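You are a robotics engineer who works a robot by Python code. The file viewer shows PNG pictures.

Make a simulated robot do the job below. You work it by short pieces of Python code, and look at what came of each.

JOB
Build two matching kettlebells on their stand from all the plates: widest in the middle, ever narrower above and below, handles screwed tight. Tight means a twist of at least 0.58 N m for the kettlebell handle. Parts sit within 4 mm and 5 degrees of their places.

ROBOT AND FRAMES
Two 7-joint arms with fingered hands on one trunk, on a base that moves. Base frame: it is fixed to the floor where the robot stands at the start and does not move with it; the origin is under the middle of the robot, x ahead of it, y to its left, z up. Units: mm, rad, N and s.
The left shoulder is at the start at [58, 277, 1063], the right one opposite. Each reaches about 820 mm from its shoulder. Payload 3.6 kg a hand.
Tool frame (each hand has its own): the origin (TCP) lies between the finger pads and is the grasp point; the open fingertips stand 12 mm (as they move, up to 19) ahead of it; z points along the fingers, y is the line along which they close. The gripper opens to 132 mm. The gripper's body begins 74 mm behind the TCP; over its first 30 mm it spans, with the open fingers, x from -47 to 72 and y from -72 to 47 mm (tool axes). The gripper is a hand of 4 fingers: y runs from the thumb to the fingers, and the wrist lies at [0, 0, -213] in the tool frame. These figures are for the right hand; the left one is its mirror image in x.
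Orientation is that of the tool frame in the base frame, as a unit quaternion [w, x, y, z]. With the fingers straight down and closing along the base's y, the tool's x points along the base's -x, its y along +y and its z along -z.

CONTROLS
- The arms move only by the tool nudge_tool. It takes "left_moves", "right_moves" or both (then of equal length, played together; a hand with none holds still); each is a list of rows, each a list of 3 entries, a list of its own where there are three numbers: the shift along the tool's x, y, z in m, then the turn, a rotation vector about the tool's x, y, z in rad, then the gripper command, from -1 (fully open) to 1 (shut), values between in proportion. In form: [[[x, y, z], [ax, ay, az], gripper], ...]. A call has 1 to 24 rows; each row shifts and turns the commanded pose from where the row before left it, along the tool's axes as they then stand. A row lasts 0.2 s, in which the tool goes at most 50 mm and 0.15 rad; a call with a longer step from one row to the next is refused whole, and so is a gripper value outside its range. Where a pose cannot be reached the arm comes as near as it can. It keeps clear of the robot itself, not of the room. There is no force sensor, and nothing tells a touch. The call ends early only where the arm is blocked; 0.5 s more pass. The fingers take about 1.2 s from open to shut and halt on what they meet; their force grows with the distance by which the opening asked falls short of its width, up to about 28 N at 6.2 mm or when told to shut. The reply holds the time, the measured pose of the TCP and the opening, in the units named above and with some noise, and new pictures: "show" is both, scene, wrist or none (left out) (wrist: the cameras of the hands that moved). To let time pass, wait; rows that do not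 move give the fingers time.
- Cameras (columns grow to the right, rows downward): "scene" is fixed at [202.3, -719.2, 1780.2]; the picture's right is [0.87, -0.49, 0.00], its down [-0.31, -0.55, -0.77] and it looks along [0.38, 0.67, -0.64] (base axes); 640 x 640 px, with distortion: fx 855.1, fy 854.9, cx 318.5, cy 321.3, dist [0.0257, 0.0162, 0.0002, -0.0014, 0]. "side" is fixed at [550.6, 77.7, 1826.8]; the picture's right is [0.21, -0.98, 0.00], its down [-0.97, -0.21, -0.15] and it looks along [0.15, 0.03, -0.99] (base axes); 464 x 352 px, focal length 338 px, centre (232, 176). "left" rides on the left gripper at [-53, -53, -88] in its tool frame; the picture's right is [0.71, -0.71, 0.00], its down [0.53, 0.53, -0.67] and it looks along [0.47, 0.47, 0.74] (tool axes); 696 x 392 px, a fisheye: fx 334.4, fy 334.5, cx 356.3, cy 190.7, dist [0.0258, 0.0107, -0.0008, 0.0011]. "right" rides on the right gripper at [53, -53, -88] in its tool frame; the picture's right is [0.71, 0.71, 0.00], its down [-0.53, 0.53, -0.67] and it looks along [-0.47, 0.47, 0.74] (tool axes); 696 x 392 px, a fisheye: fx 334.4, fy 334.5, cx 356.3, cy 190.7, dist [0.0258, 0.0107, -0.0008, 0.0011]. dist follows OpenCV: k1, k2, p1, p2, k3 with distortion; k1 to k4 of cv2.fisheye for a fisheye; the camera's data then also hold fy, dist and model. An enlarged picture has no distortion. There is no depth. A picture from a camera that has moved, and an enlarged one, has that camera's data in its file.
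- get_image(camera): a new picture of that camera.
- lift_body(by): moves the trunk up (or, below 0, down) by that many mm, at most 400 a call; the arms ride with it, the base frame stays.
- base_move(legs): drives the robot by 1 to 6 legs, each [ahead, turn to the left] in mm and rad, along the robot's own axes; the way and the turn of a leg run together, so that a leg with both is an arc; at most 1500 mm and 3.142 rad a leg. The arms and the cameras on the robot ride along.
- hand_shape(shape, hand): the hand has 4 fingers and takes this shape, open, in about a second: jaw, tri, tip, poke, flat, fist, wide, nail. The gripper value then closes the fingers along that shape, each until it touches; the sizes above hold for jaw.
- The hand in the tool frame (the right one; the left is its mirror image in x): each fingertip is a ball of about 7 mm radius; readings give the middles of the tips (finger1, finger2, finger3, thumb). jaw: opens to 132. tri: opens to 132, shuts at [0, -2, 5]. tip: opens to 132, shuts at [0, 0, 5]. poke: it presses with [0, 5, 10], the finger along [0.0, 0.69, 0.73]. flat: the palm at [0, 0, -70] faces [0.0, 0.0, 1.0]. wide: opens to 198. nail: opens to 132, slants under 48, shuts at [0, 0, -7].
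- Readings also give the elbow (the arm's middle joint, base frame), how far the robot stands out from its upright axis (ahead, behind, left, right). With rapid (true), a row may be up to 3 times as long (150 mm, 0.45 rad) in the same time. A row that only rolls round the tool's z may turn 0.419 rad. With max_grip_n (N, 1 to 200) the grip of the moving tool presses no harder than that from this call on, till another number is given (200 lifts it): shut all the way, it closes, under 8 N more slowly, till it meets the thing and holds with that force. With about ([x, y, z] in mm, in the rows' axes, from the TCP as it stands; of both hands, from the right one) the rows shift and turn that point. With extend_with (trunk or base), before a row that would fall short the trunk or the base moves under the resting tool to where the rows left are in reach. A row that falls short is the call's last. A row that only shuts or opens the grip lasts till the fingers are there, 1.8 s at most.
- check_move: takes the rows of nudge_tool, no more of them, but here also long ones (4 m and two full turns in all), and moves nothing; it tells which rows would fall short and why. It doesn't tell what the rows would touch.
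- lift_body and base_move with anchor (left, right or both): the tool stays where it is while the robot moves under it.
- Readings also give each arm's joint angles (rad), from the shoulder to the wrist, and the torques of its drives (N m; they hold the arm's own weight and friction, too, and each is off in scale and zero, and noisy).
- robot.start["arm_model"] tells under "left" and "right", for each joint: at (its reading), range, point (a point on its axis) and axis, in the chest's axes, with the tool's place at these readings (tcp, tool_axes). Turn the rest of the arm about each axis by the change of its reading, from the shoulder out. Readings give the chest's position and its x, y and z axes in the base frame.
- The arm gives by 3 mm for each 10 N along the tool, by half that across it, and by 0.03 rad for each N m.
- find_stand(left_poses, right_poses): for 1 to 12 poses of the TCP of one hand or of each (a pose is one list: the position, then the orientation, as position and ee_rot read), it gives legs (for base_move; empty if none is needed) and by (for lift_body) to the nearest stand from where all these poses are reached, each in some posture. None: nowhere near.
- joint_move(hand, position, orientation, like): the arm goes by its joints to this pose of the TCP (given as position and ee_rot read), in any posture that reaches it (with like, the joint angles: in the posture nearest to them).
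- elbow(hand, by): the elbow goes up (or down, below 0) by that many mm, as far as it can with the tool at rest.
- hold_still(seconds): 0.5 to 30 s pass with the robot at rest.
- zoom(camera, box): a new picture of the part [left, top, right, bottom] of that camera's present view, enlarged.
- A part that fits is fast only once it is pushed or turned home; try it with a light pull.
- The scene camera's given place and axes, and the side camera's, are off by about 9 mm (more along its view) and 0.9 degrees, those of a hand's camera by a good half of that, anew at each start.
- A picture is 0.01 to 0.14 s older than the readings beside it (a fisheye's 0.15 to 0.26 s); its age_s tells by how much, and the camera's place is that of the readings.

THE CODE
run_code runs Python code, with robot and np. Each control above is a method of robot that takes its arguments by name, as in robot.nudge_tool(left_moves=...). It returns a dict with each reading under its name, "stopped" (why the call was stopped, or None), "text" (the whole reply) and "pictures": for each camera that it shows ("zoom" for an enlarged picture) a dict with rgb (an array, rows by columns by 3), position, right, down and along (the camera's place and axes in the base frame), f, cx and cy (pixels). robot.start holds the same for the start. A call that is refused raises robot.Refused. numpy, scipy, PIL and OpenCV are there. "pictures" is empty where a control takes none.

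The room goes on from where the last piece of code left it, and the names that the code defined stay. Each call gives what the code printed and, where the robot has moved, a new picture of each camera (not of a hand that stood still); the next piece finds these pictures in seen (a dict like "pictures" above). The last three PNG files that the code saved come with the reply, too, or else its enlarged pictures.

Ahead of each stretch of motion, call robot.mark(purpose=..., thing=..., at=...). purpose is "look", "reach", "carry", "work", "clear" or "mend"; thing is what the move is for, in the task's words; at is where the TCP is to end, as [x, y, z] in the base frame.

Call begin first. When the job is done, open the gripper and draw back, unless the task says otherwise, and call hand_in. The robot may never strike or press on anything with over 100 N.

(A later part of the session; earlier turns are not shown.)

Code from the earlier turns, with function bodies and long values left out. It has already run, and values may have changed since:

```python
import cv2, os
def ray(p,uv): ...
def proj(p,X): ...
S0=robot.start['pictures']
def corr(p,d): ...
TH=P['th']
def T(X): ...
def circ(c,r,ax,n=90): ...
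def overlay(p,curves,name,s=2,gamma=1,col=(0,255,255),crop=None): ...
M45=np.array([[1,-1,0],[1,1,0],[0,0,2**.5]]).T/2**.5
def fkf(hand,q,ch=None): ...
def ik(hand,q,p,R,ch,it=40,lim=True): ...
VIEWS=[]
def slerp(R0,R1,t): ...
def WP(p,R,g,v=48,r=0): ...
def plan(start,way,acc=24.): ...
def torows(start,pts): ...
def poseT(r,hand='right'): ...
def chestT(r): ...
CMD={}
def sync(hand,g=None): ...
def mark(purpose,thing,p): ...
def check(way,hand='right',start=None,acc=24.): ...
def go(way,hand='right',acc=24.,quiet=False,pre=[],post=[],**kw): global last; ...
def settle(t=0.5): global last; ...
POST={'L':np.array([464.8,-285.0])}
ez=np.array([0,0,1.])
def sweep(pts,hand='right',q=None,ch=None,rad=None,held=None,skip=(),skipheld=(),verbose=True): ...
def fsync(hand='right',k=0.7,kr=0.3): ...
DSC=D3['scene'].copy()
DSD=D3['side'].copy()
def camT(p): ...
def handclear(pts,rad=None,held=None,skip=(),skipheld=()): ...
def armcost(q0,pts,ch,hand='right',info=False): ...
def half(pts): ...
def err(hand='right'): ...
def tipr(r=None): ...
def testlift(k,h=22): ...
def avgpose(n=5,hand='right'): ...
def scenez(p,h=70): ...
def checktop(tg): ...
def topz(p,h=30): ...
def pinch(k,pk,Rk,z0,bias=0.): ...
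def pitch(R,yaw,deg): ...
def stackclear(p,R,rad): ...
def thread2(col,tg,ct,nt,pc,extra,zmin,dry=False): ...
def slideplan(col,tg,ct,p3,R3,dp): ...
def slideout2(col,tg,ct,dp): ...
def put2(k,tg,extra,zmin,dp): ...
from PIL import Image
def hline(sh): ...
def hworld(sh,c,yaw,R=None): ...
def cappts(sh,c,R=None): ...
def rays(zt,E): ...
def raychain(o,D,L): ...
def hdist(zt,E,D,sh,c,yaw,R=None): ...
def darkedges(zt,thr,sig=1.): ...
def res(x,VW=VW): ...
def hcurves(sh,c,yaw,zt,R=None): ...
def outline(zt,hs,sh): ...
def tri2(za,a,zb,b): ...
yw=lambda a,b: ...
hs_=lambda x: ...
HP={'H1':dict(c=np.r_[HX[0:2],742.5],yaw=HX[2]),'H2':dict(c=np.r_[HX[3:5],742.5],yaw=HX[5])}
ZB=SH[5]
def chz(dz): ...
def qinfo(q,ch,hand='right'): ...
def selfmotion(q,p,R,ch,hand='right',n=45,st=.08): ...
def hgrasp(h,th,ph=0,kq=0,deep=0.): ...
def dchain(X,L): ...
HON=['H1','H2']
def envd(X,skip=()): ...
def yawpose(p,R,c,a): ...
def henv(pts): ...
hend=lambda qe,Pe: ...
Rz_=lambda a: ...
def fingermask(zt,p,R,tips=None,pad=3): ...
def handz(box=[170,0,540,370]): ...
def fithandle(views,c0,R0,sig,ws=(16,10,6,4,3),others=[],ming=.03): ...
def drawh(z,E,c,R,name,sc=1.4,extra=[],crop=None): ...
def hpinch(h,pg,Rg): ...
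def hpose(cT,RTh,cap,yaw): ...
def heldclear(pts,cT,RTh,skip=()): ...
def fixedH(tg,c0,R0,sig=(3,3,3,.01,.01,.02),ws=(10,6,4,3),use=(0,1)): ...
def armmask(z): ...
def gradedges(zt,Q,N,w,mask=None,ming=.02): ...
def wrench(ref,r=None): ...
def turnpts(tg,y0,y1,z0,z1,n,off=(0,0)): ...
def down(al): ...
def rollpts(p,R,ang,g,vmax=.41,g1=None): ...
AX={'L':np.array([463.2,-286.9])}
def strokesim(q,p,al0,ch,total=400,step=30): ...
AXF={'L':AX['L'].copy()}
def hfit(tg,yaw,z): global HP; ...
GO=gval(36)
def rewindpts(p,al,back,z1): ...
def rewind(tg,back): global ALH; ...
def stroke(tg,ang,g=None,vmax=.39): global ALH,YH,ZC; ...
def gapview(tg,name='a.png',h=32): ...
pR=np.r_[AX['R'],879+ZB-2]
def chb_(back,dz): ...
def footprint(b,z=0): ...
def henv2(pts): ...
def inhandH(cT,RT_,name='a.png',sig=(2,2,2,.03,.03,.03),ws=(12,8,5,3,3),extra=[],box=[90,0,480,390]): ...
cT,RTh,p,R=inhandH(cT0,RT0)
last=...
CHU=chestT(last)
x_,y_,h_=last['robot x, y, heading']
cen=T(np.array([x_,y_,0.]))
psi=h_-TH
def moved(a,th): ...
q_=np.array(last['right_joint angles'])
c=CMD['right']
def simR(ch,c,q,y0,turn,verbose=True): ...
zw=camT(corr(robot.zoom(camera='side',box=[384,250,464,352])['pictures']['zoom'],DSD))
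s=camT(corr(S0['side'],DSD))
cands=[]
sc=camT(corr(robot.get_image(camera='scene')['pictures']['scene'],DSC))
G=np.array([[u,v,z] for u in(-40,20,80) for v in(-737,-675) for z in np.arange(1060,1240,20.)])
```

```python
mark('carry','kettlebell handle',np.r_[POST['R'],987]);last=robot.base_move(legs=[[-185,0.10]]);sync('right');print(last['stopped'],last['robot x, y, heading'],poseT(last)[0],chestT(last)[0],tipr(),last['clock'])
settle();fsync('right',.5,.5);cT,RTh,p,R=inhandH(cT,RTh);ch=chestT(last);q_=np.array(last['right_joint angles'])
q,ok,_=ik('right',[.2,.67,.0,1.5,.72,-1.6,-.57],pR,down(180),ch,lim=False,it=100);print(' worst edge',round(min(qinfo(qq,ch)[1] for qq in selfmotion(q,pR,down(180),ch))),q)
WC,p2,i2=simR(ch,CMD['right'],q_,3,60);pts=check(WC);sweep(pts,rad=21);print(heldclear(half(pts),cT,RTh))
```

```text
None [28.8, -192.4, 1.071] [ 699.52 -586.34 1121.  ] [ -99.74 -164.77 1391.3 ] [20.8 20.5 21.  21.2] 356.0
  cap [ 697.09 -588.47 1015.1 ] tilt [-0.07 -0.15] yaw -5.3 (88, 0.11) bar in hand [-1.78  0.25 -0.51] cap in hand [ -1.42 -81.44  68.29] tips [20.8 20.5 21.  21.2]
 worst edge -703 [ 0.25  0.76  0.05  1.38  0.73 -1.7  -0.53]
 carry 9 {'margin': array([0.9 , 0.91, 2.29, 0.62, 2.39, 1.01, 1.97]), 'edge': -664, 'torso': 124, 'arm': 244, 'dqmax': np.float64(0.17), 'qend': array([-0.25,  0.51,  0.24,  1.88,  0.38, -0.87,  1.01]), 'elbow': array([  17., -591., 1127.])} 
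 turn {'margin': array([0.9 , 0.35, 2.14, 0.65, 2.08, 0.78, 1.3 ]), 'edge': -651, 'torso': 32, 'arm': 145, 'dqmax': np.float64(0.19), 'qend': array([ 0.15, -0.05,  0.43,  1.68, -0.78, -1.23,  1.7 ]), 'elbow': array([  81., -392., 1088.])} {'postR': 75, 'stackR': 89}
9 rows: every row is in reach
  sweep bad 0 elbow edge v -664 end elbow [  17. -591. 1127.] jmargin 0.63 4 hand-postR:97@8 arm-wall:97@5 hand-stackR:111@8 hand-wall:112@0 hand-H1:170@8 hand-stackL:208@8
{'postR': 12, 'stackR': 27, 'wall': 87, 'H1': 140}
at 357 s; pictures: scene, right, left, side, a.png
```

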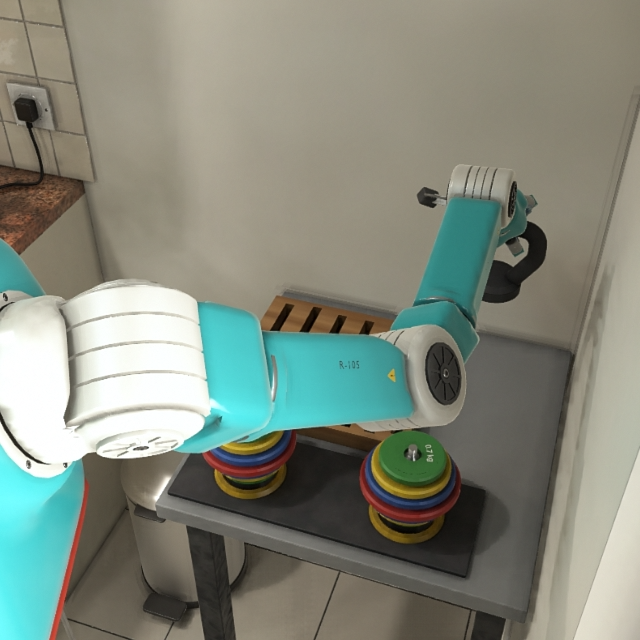

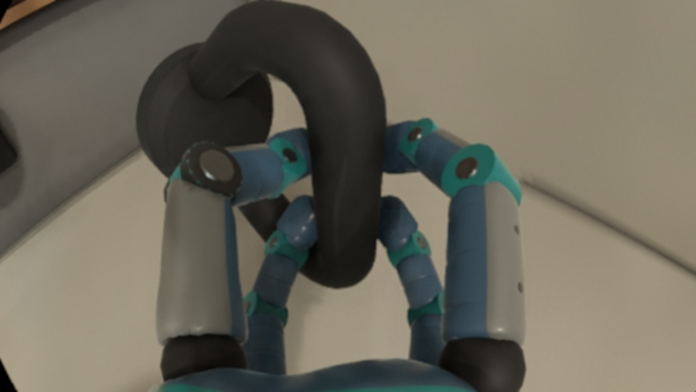

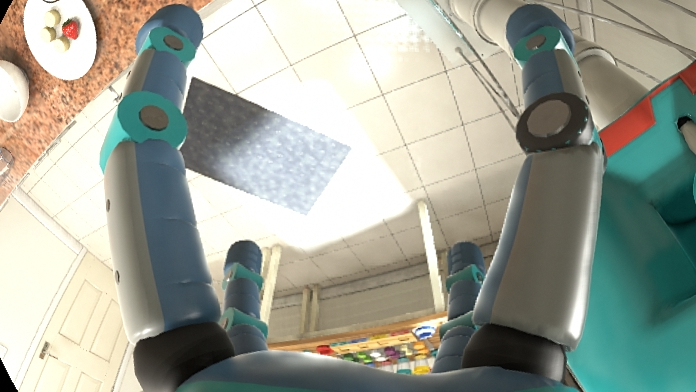

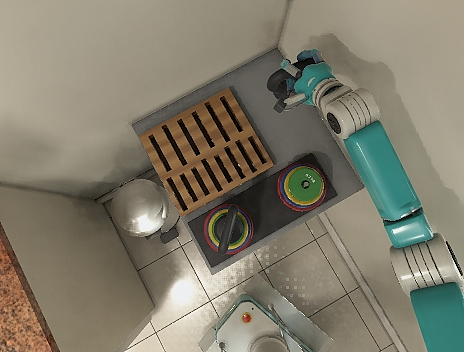

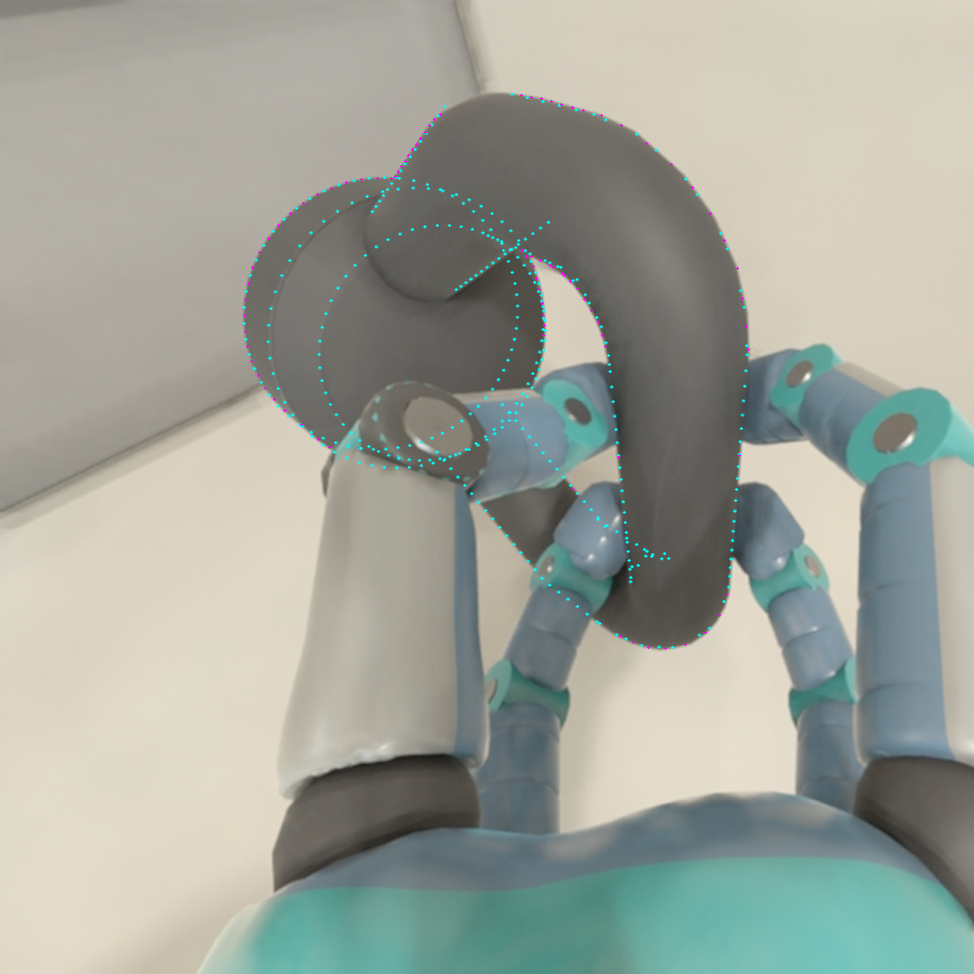

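```python
YH=3.;r=go(WC,quiet=True);settle();print(err(),last['right_joint angles'],last['right_joint torques']);TQ1=np.array(last['right_joint torques'])
rings=lambda tg:[circ(np.r_[POST[tg],z],r_,ez,72) for z,r_ in((872.5,46),(857.5,54),(842.5,62),(827.5,70))]
cT2,RTh2,p,R=inhandH(cT,RTh,extra=rings('R'));cf,Rf=fixedH('R',p+R@cT,R@RTh)
```

```text
rows 9 err [-3.19  1.08 -0.78] [ 0.09 -0.03 -0.06]
[-3.11  1.02 -0.78] [-0.258, 0.49, 0.257, 1.897, 0.382, -0.873, 0.993] [6.53, 9.03, 6.45, 8.28, -0.34, 2.15, 0.0]
  cap [ 462.2  -533.61  900.9 ] tilt [-0.31 -0.25] yaw 3.3 (85, 0.1) bar in hand [-1.76  0.2  -1.01] cap in hand [ -1.06 -81.26  68.07] tips [20.8 20.5 21.  20.6]
  fixed: cap [ 458.87 -531.71  903.13] off [-5.43  2.59] tilt [-0.3  -0.37] yaw 3.1 (87, 0.12)
at 360 s; pictures: scene, right, side, a.png, b.png, c.png
```

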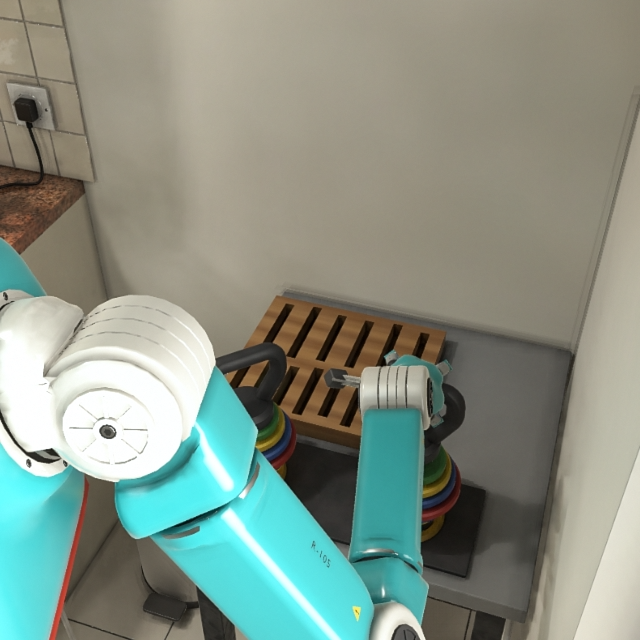

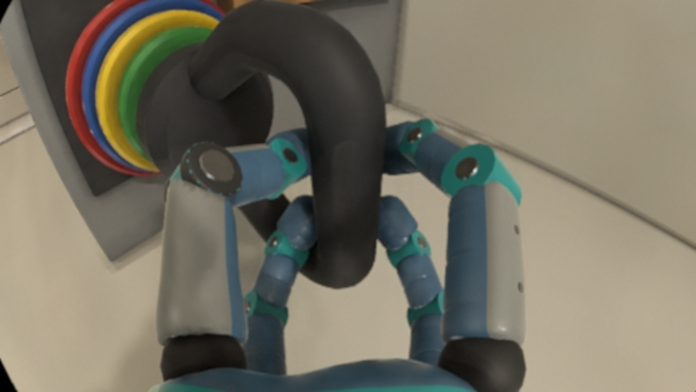

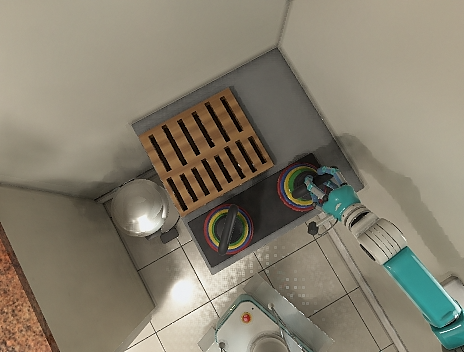

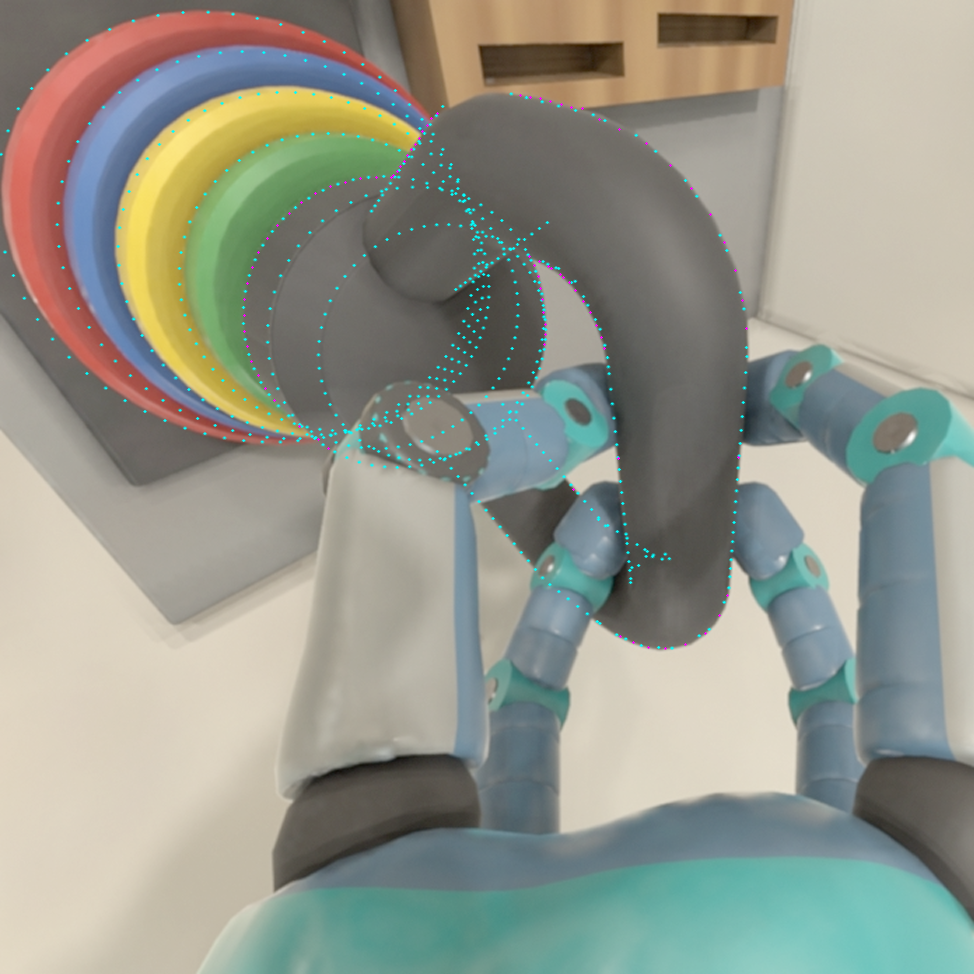

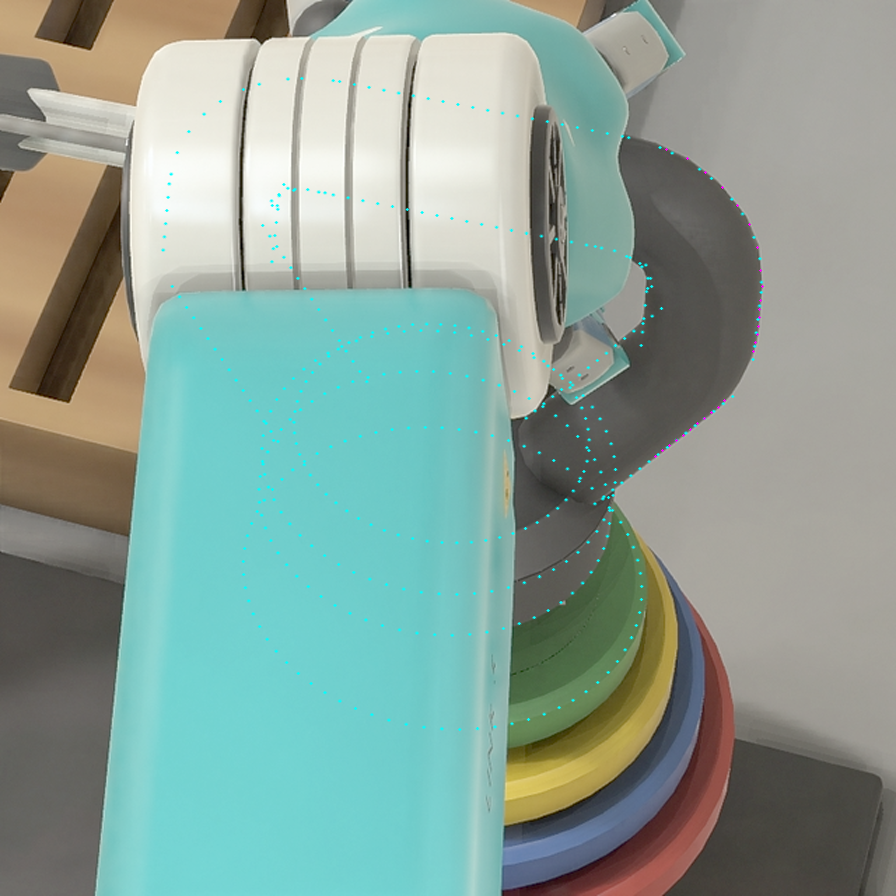

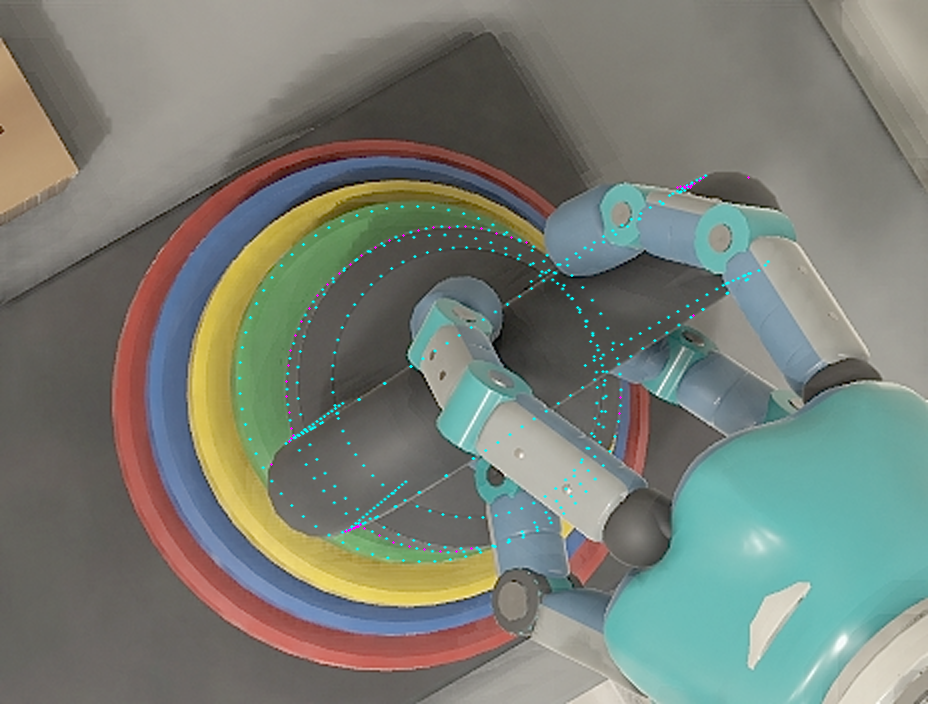

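```python
pm=0.5*(p+poseT(last)[0]);cT=R.T@(cf+[.4,-.3,-.4]-pm);RTh=R.T@Rf;print(M45.T@cT)
c=CMD['right'];c['p']=c['p']+(pm-c['p'])*.85;c['R']=slerp(c['R'],R,.5)
r=go([WP(*hpose(cT,RTh,np.r_[POST['R'],893],YH),1,v=7)],quiet=True);print(err(),wrench(TQ1),tipr())
p,R=poseT(last);cf,Rf=fixedH('R',p+R@cT,R@RTh)
```

```text
[  0.27 -81.65  65.22]
   rows 2 err [ 0.07 -1.06  1.75] [-0.08 -0.33  0.12]
[ 0.58 -0.94  1.43] [-4.17  0.9   2.58 -0.1  -0.02 -0.14] [20.8 20.5 21.  20.6]
  fixed: cap [ 465.62 -535.03  895.03] off [ 1.32 -0.73] tilt [-0.45 -0.15] yaw 3.2 (91, 0.12)
at 361 s; pictures: scene, right, side, b.png, c.png
```

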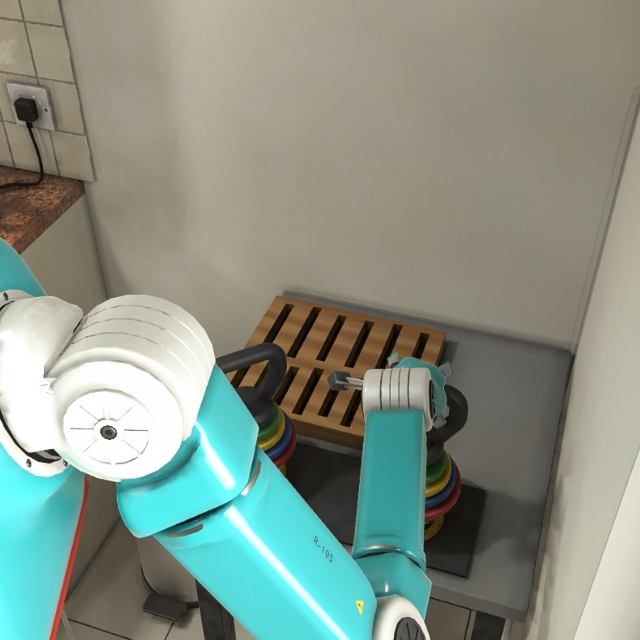

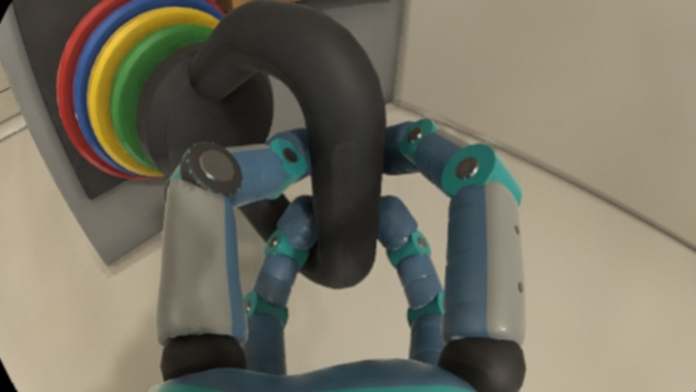

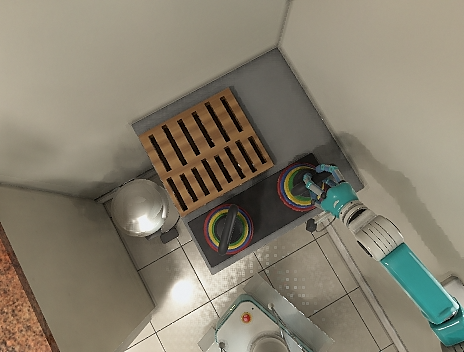

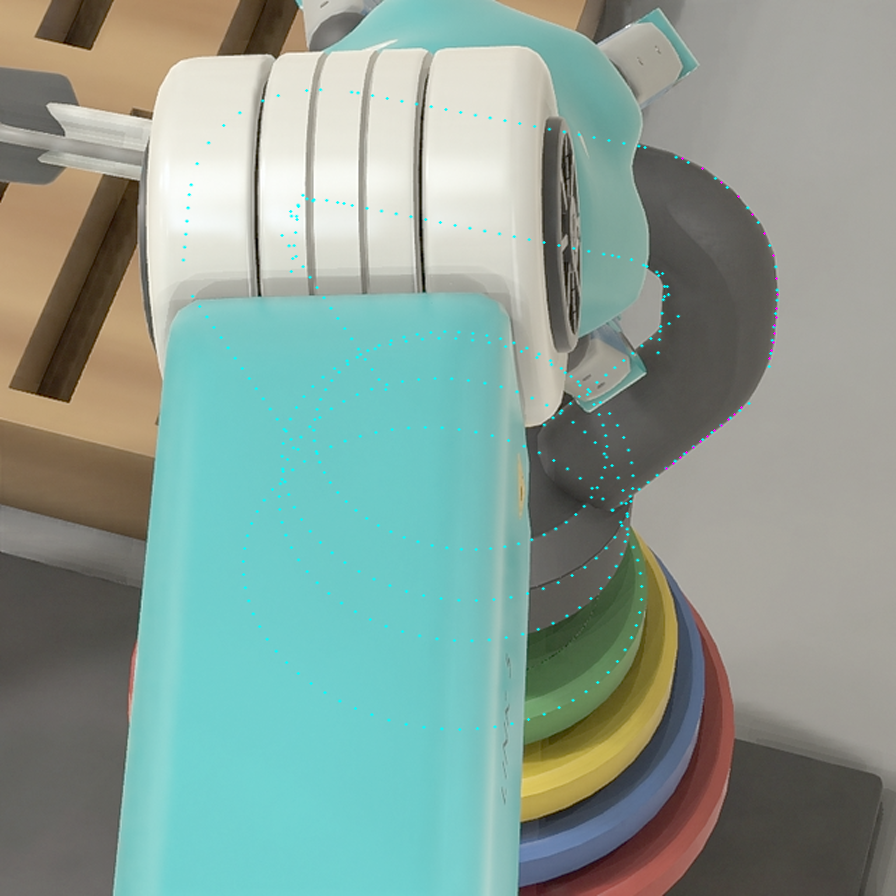

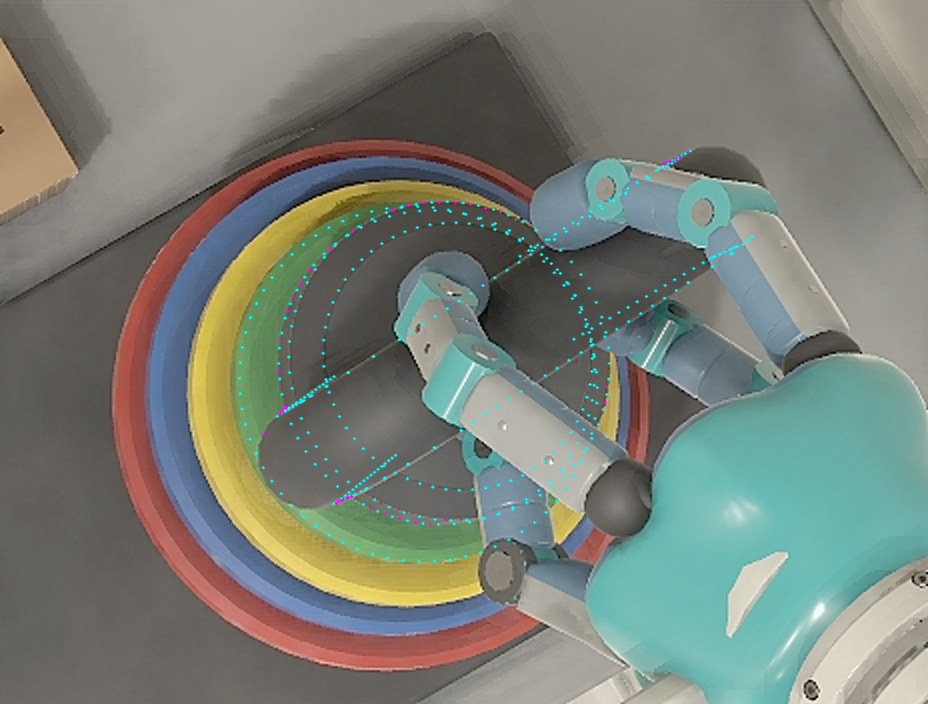

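```python
TQ2=np.array(last['right_joint torques']);OFR=np.array([-.7,.5])
r=go([WP(*hpose(cT,RTh,np.r_[POST['R']+OFR,880.5],YH),1,v=5)],quiet=True);print(err(),wrench(TQ2),wrench(TQ1),tipr())
p,R=poseT(last);cf,Rf=fixedH('R',p+R@cT,R@RTh);_=inhandH(cT2,RTh2)
```

```text
rows 3 err [0.64 0.56 2.25] [ 0.05 -0.08  0.09]
[0.95 0.14 1.94] [ 4.51  2.82 -3.73 -0.08  0.02 -0.  ] [ 0.32  3.71 -0.99 -0.18  0.02 -0.14] [20.8 20.5 21.  20.6]
  fixed: cap [ 464.7  -533.82  882.48] off [0.4  0.48] tilt [-0.1  -0.33] yaw 3.1 (88, 0.12)
  cap [ 466.85 -534.85  880.92] tilt [ 0.13 -0.21] yaw 3.2 (85, 0.09) bar in hand [-1.91  0.28 -1.4 ] cap in hand [ -0.58 -81.43  67.37] tips [20.8 20.5 21.  20.6]
at 362 s; pictures: scene, right, side, b.png, c.png, a.png
```

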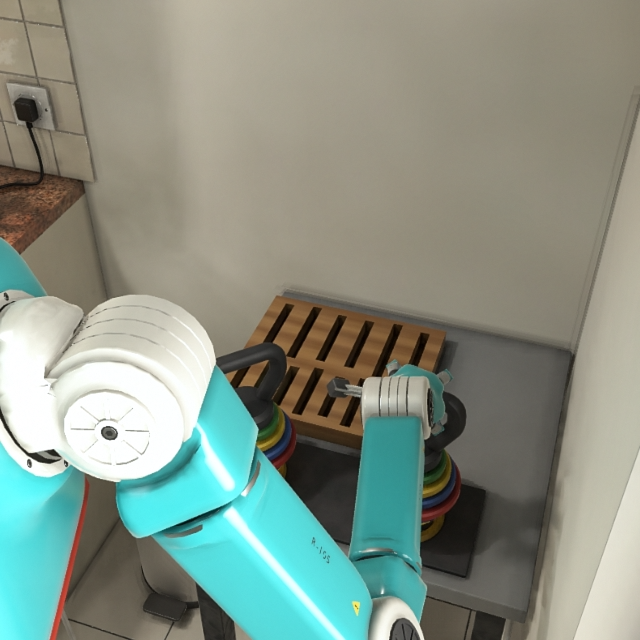

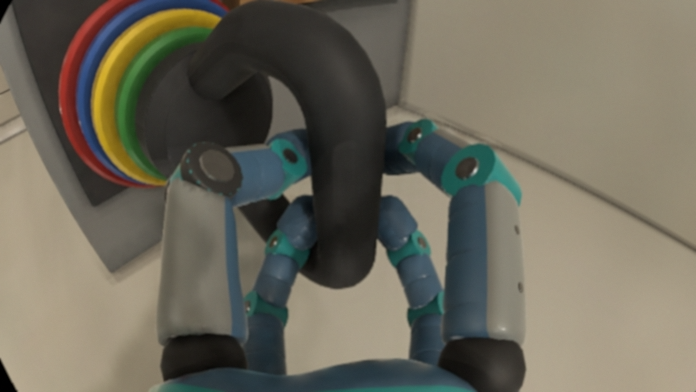

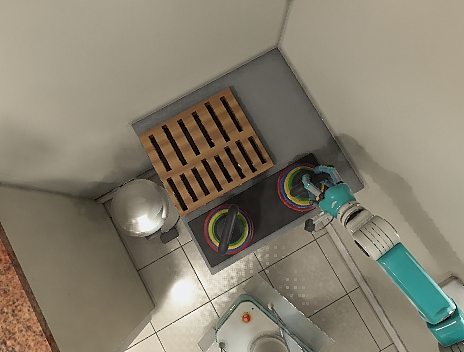

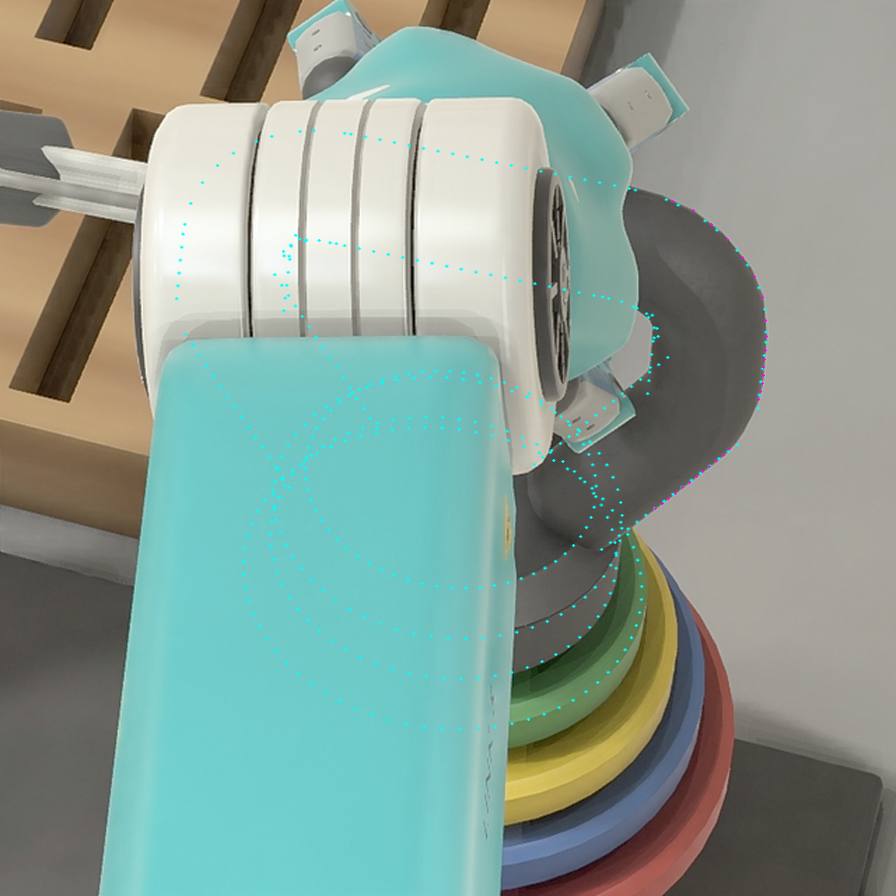

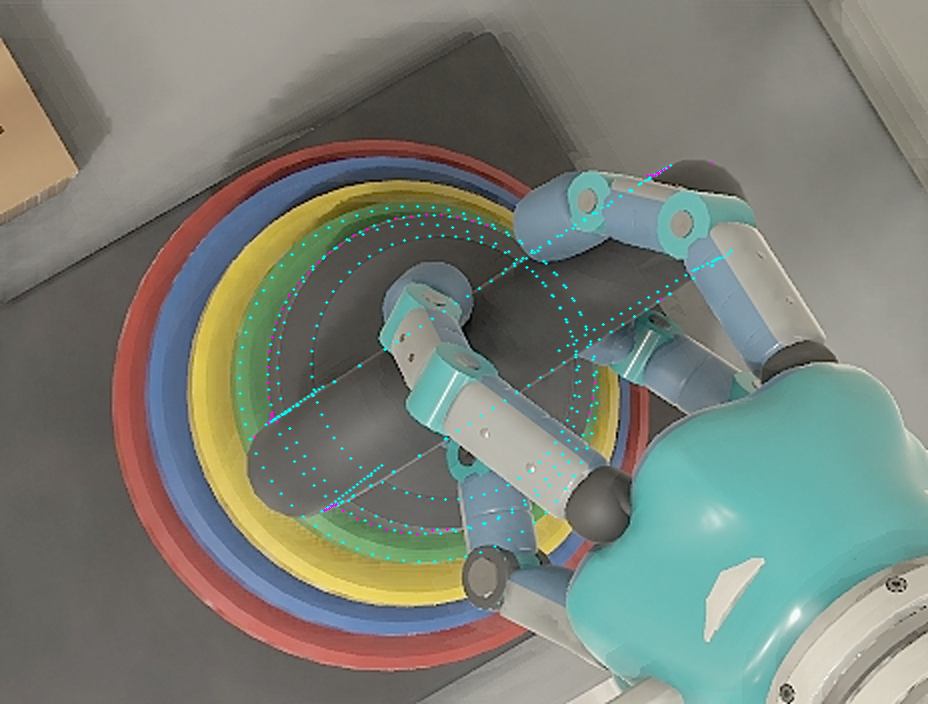

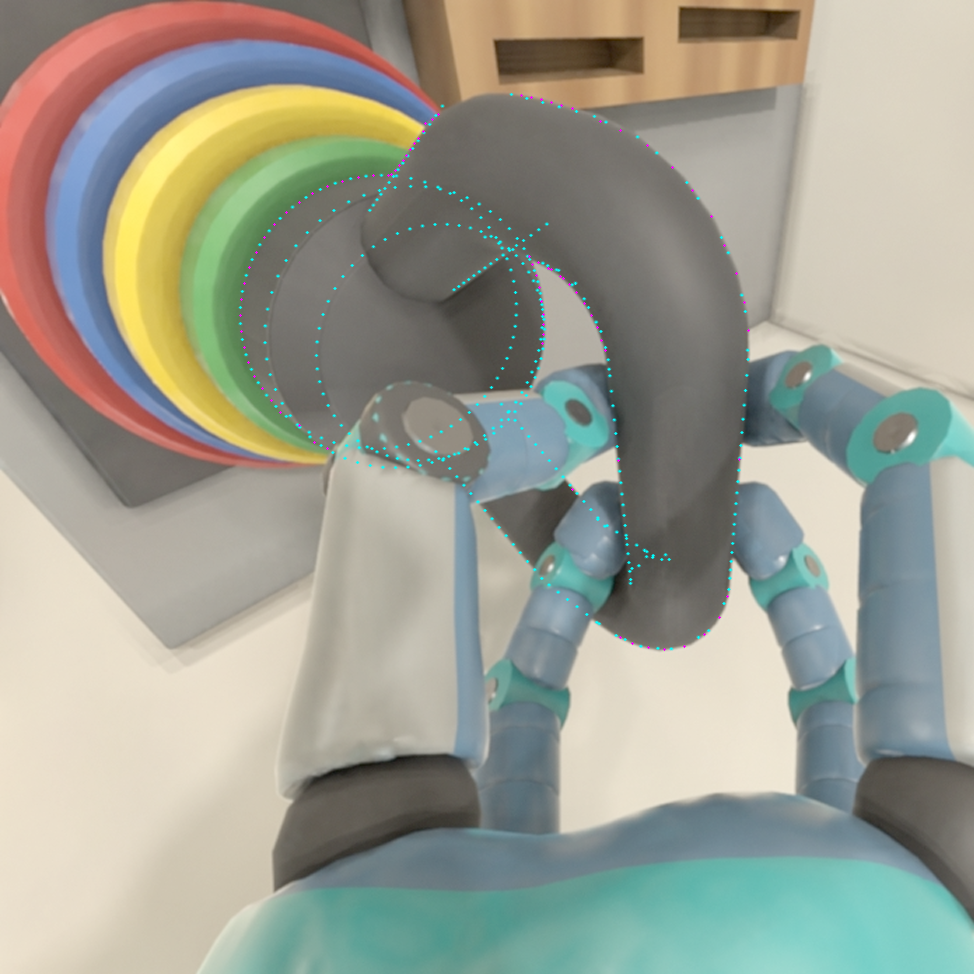

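```python
pre=[(*hpose(cT,RTh,np.r_[POST['R']+OFR,878.5],YH),1.)];pts=pre+turnpts('R',YH,YH-60,878.5,878.2,10,OFR)
q_=np.array(last['right_joint angles']);inf=armcost(q_,pts,chestT(last),info=True);print(inf,robot.check_move(right_moves=torows(CMD['right'],pts))['text'].split('\n')[0]);print(max(np.linalg.norm(r_[1]) for r_ in torows(CMD['right'],pts)))
if inf['margin'].min()>.03 and inf['torso']>15:
    mark('work','kettlebell handle',pts[-1][0]);r=go([],pre=pts,quiet=True);YH-=60;print(err(),last['right_joint angles'],last['right_joint torques'],tipr())
    cf,Rf=fixedH('R',np.r_[POST['R'],882],Rz_(YH))
```

```text
{'margin': array([0.91, 0.34, 2.11, 0.67, 2.02, 0.75, 1.24]), 'edge': -648, 'torso': 30, 'arm': 135, 'dqmax': np.float64(0.17), 'qend': array([ 0.19, -0.06,  0.45,  1.63, -0.84, -1.26,  1.76]), 'elbow': array([  91., -386., 1091.])} every row is in reach
0.130899693899575
   rows 11 err [0.82 0.41 2.45] [ 0.12 -0.08  0.21]
[ 1.64 -0.36  2.76] [0.19, -0.051, 0.442, 1.644, -0.829, -1.272, 1.758] [8.84, 4.45, -0.8, 7.99, -1.33, 0.5, 0.03] [20.8 19.4 19.7 20.6]
  fixed: cap [ 464.99 -534.45  880.77] off [ 0.69 -0.15] tilt [-0.02  0.05] yaw -55.8 (104, 0.18)
at 365 s; pictures: scene, right, side, b.png, c.png
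```

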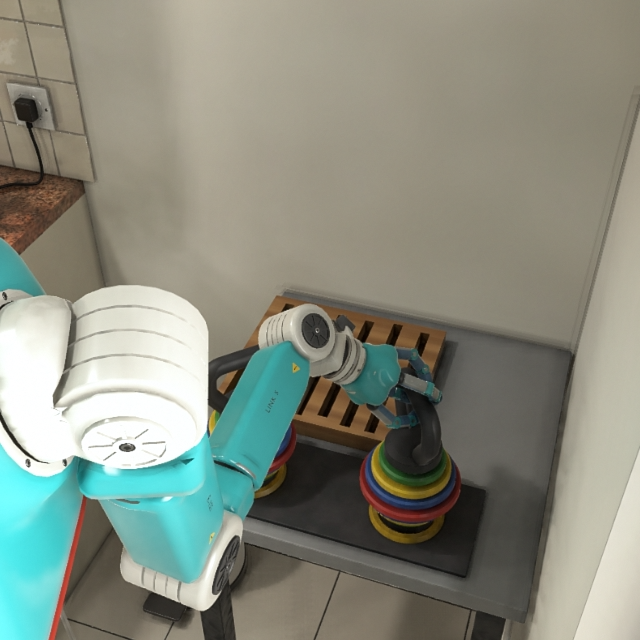

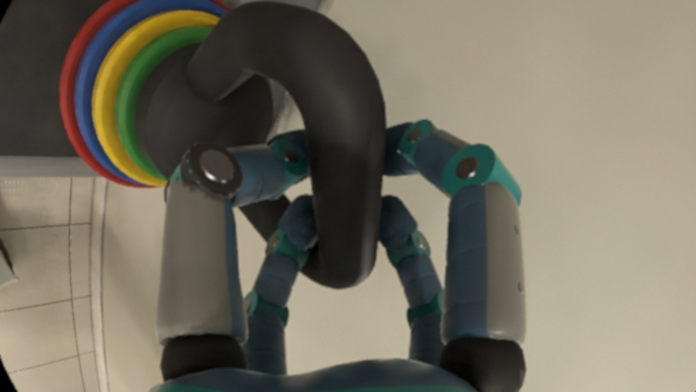

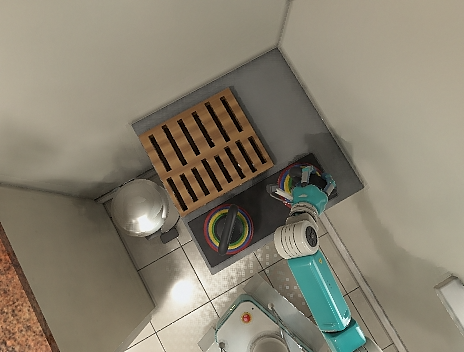

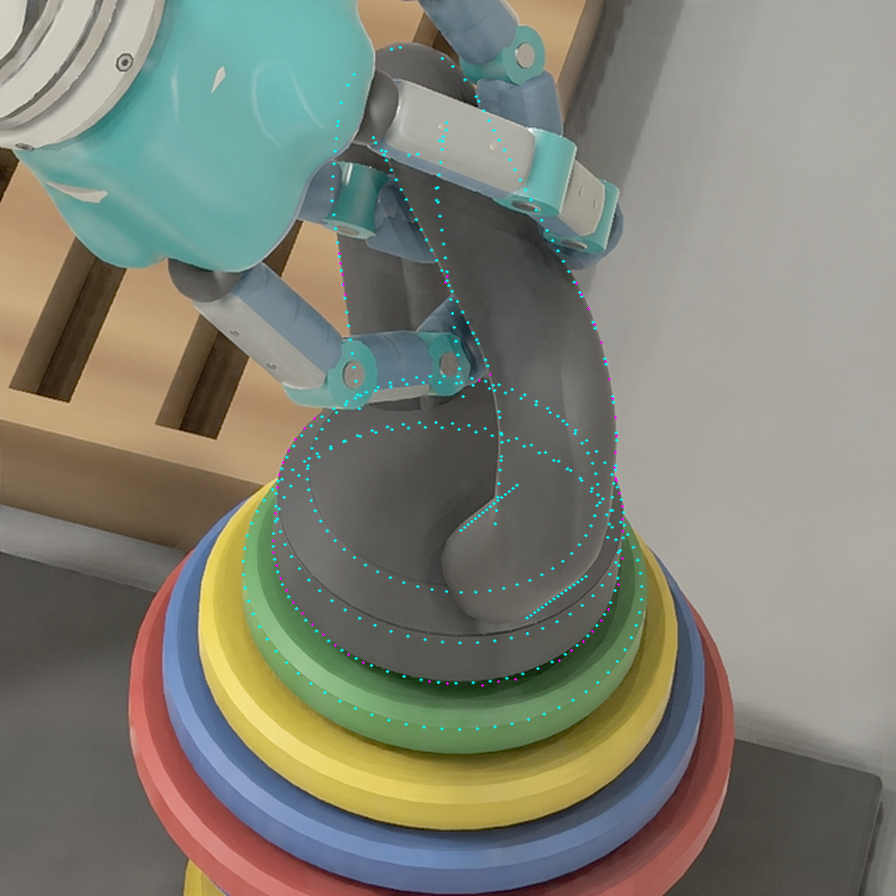

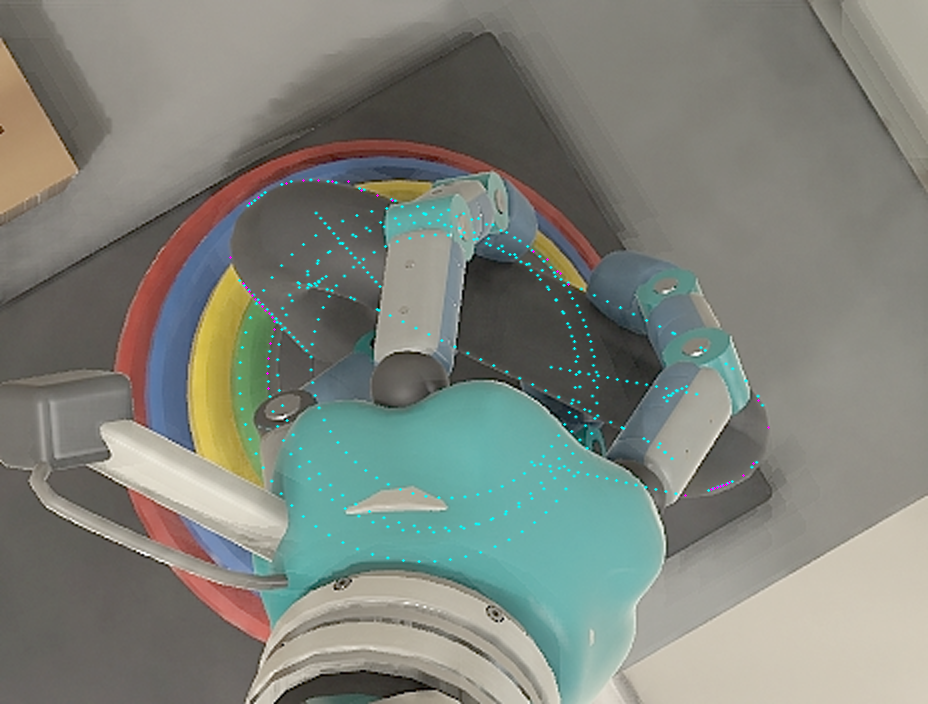

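```python
AXF['R']=np.array([465.0,-534.4]);AX['R']=np.array([464.8,-534.1]);ZC=880.8;YH=-55.8;HP['H2']=dict(c=np.r_[AX['R'],ZC],yaw=np.radians(YH));HON.append('H2') if 'H2' not in HON else None
c=CMD['right'];q_=np.array(last['right_joint angles']);ch=chestT(last);pb=np.r_[AX['R'],ZC+ZB];z_=c['R'][:,2];print(np.degrees(np.arctan2(*(c['R']@M45)[1::-1,0])))
def toR(al_end,a1=44.):
    p0=c['p']+[0,0,1.5];first=[(p0,c['R'],GO),(p0-z_*2,c['R'],GO)];st=WP(*first[-1]);up=pb+[0,0,29]
    mid=plan(st,[WP(pb+(up-pb)*.35-z_*16,slerp(c['R'],down(a1),.35),GO,r=14),WP(up,down(a1),GO)])
    ro=rollpts(up,down(a1),-np.radians(al_end-8-a1),GO);R2=down(al_end);p2=pb-[0,0,1]
    return first+mid+ro+[(up-[0,0,4],R2,GO),(p2+[0,0,10],R2,GO),(p2,R2,GO)]
for al in(304.2,394.2):
    pts=toR(al);inf=armcost(q_,pts,ch,info=True);print(al,len(pts),inf,{k:round(v) for k,v in handclear(half(pts)[2:]).items() if v<90})
    _=strokesim(inf['qend'],pb,al,ch,total=420,step=60)
```

```text
32.92713751807899
304.2 25 {'margin': array([1.34, 0.35, 1.74, 0.76, 1.94, 0.02, 0.4 ]), 'edge': -686, 'torso': 31, 'arm': 136, 'dqmax': np.float64(0.36), 'qend': array([ 0.25,  0.88, -0.11,  1.38,  0.89, -1.61, -2.61]), 'elbow': array([ 186., -611., 1208.])} {'postR': 68, 'stackR': 80, 'H2': 5}
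    turn 0 [ 0.25  0.88 -0.11  1.38  0.89 -1.61 -2.61] 0.4 7 -679 167 [ 186. -611. 1208.]
    turn 60 [ 0.25  0.75  0.07  1.38  0.71 -1.72 -1.66] 0.29 6 -653 152 [ 181. -585. 1181.]
    turn 120 [ 0.28  0.58  0.27  1.39  0.48 -1.82 -0.76] 0.19 6 -611 132 [ 179. -547. 1155.]
    turn 180 [ 0.34  0.41  0.49  1.39  0.21 -1.88  0.09] 0.12 6 -557 109 [ 184. -500. 1139.]
    turn 240 [ 0.44  0.26  0.73  1.4  -0.09 -1.9   0.92] 0.11 6 -508 85 [ 195. -449. 1136.]
    turn 300 [ 0.57  0.14  0.98  1.4  -0.36 -1.85  1.77] 0.15 6 -468 64 [ 212. -403. 1147.]
    turn 360 [ 0.72  0.06  1.22  1.41 -0.6  -1.77  2.65] 0.24 6 -434 52 [ 232. -365. 1168.]
    turn 420 [ 0.86  0.02  1.44  1.41 -0.79 -1.67  3.57] -0.57 7 -408 48 [ 250. -340. 1194.]
394.2 29 {'margin': array([ 1.34,  0.35,  1.74,  0.76,  1.75,  0.02, -1.08]), 'edge': -704, 'torso': 31, 'arm': 136, 'dqmax': np.float64(0.38), 'qend': array([ 0.29,  1.04, -0.34,  1.39,  1.08, -1.46, -4.08]), 'elbow': array([ 196., -632., 1244.])} {'postR': 68, 'stackR': 80, 'H2': 5}
    turn 0 [ 0.29  1.04 -0.34  1.39  1.08 -1.46 -4.08] -1.08 7 -698 179 [ 196. -632. 1244.]
    turn 60 [ 0.26  0.94 -0.19  1.39  0.96 -1.56 -3.09] -0.09 7 -688 172 [ 189. -620. 1221.]
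    turn 120 [ 0.25  0.82 -0.02  1.38  0.81 -1.66 -2.13] 0.34 6 -667 160 [ 183. -599. 1194.]
    turn 180 [ 0.26  0.66  0.17  1.38  0.6  -1.77 -1.21] 0.24 6 -633 142 [ 179. -567. 1167.]
    turn 240 [ 0.3   0.49  0.39  1.39  0.34 -1.86 -0.34] 0.15 6 -583 120 [ 181. -523. 1145.]
    turn 300 [ 0.39  0.33  0.62  1.39  0.05 -1.9   0.5 ] 0.11 6 -529 96 [ 189. -473. 1135.]
    turn 360 [ 0.51  0.19  0.86  1.4  -0.24 -1.88  1.34] 0.13 6 -486 73 [ 204. -424. 1140.]
    turn 420 [ 0.65  0.09  1.11  1.41 -0.49 -1.81  2.2 ] 0.2 6 -449 57 [ 222. -382. 1157.]
at 365 s; pictures: none, as the robot has not moved
```

```python
pts=toR(304.2);e=err();CMD['right']['p']=CMD['right']['p']+e*[.5,.5,.3]
mark('work','kettlebell handle',pb);r=go([],pre=pts[:-3],quiet=True);print(err(),last['right_joint angles'],T(last['right_elbow']).round(),tipr())
cf,Rf=fixedH('R',np.r_[AXF['R'],880.8],Rz_(YH),sig=(2,2,3,.02,.02,.1));yw_=np.degrees(np.arctan2(Rf[1,0],Rf[0,0]));ok=abs(yw_-YH)<3 and np.linalg.norm(Rf[:2,2])<.02 and np.linalg.norm(cf[:2]-AXF['R'])<2
if ok:
    e=err();CMD['right']['p']=CMD['right']['p']+e*.6;r=go([],pre=pts[-3:],quiet=True);ALH=304.2;e=err();print(e,last['right_joint torques'],tipr())
    ZC,YH=hfit('R',YH,ZC);ZR0=ZC;YR0=YH;print(ZC,YH)
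```

```text
rows 22 err [ 0.39 -0.26 -1.11] [-0.27 -0.31 -0.1 ]
[ 0.12 -0.38 -1.27] [0.253, 0.913, -0.07, 1.45, 0.911, -1.681, -2.443] [ 187. -617. 1214.] [36.2 36.3 36.6 36.6]
  fixed: cap [ 464.79 -533.94  880.84] off [0.49 0.36] tilt [0.62 0.58] yaw -56.9 (63, 0.25)
   rows 3 err [1.22 1.14 1.49] [-0.22 -0.07  0.14]
[1.45 0.55 1.57] [7.52, 9.66, 4.39, 2.89, -0.05, 0.12, 0.05] [36.2 36.3 36.6 36.6]
  fixed: cap [ 464.99 -534.39  879.03] off [ 0.69 -0.09] tilt [ 0. -0.] yaw -55.9 (55, 0.16)
879.0326687441518 -55.9495103014341
at 371 s; pictures: scene, right, side, b.png, c.png
```

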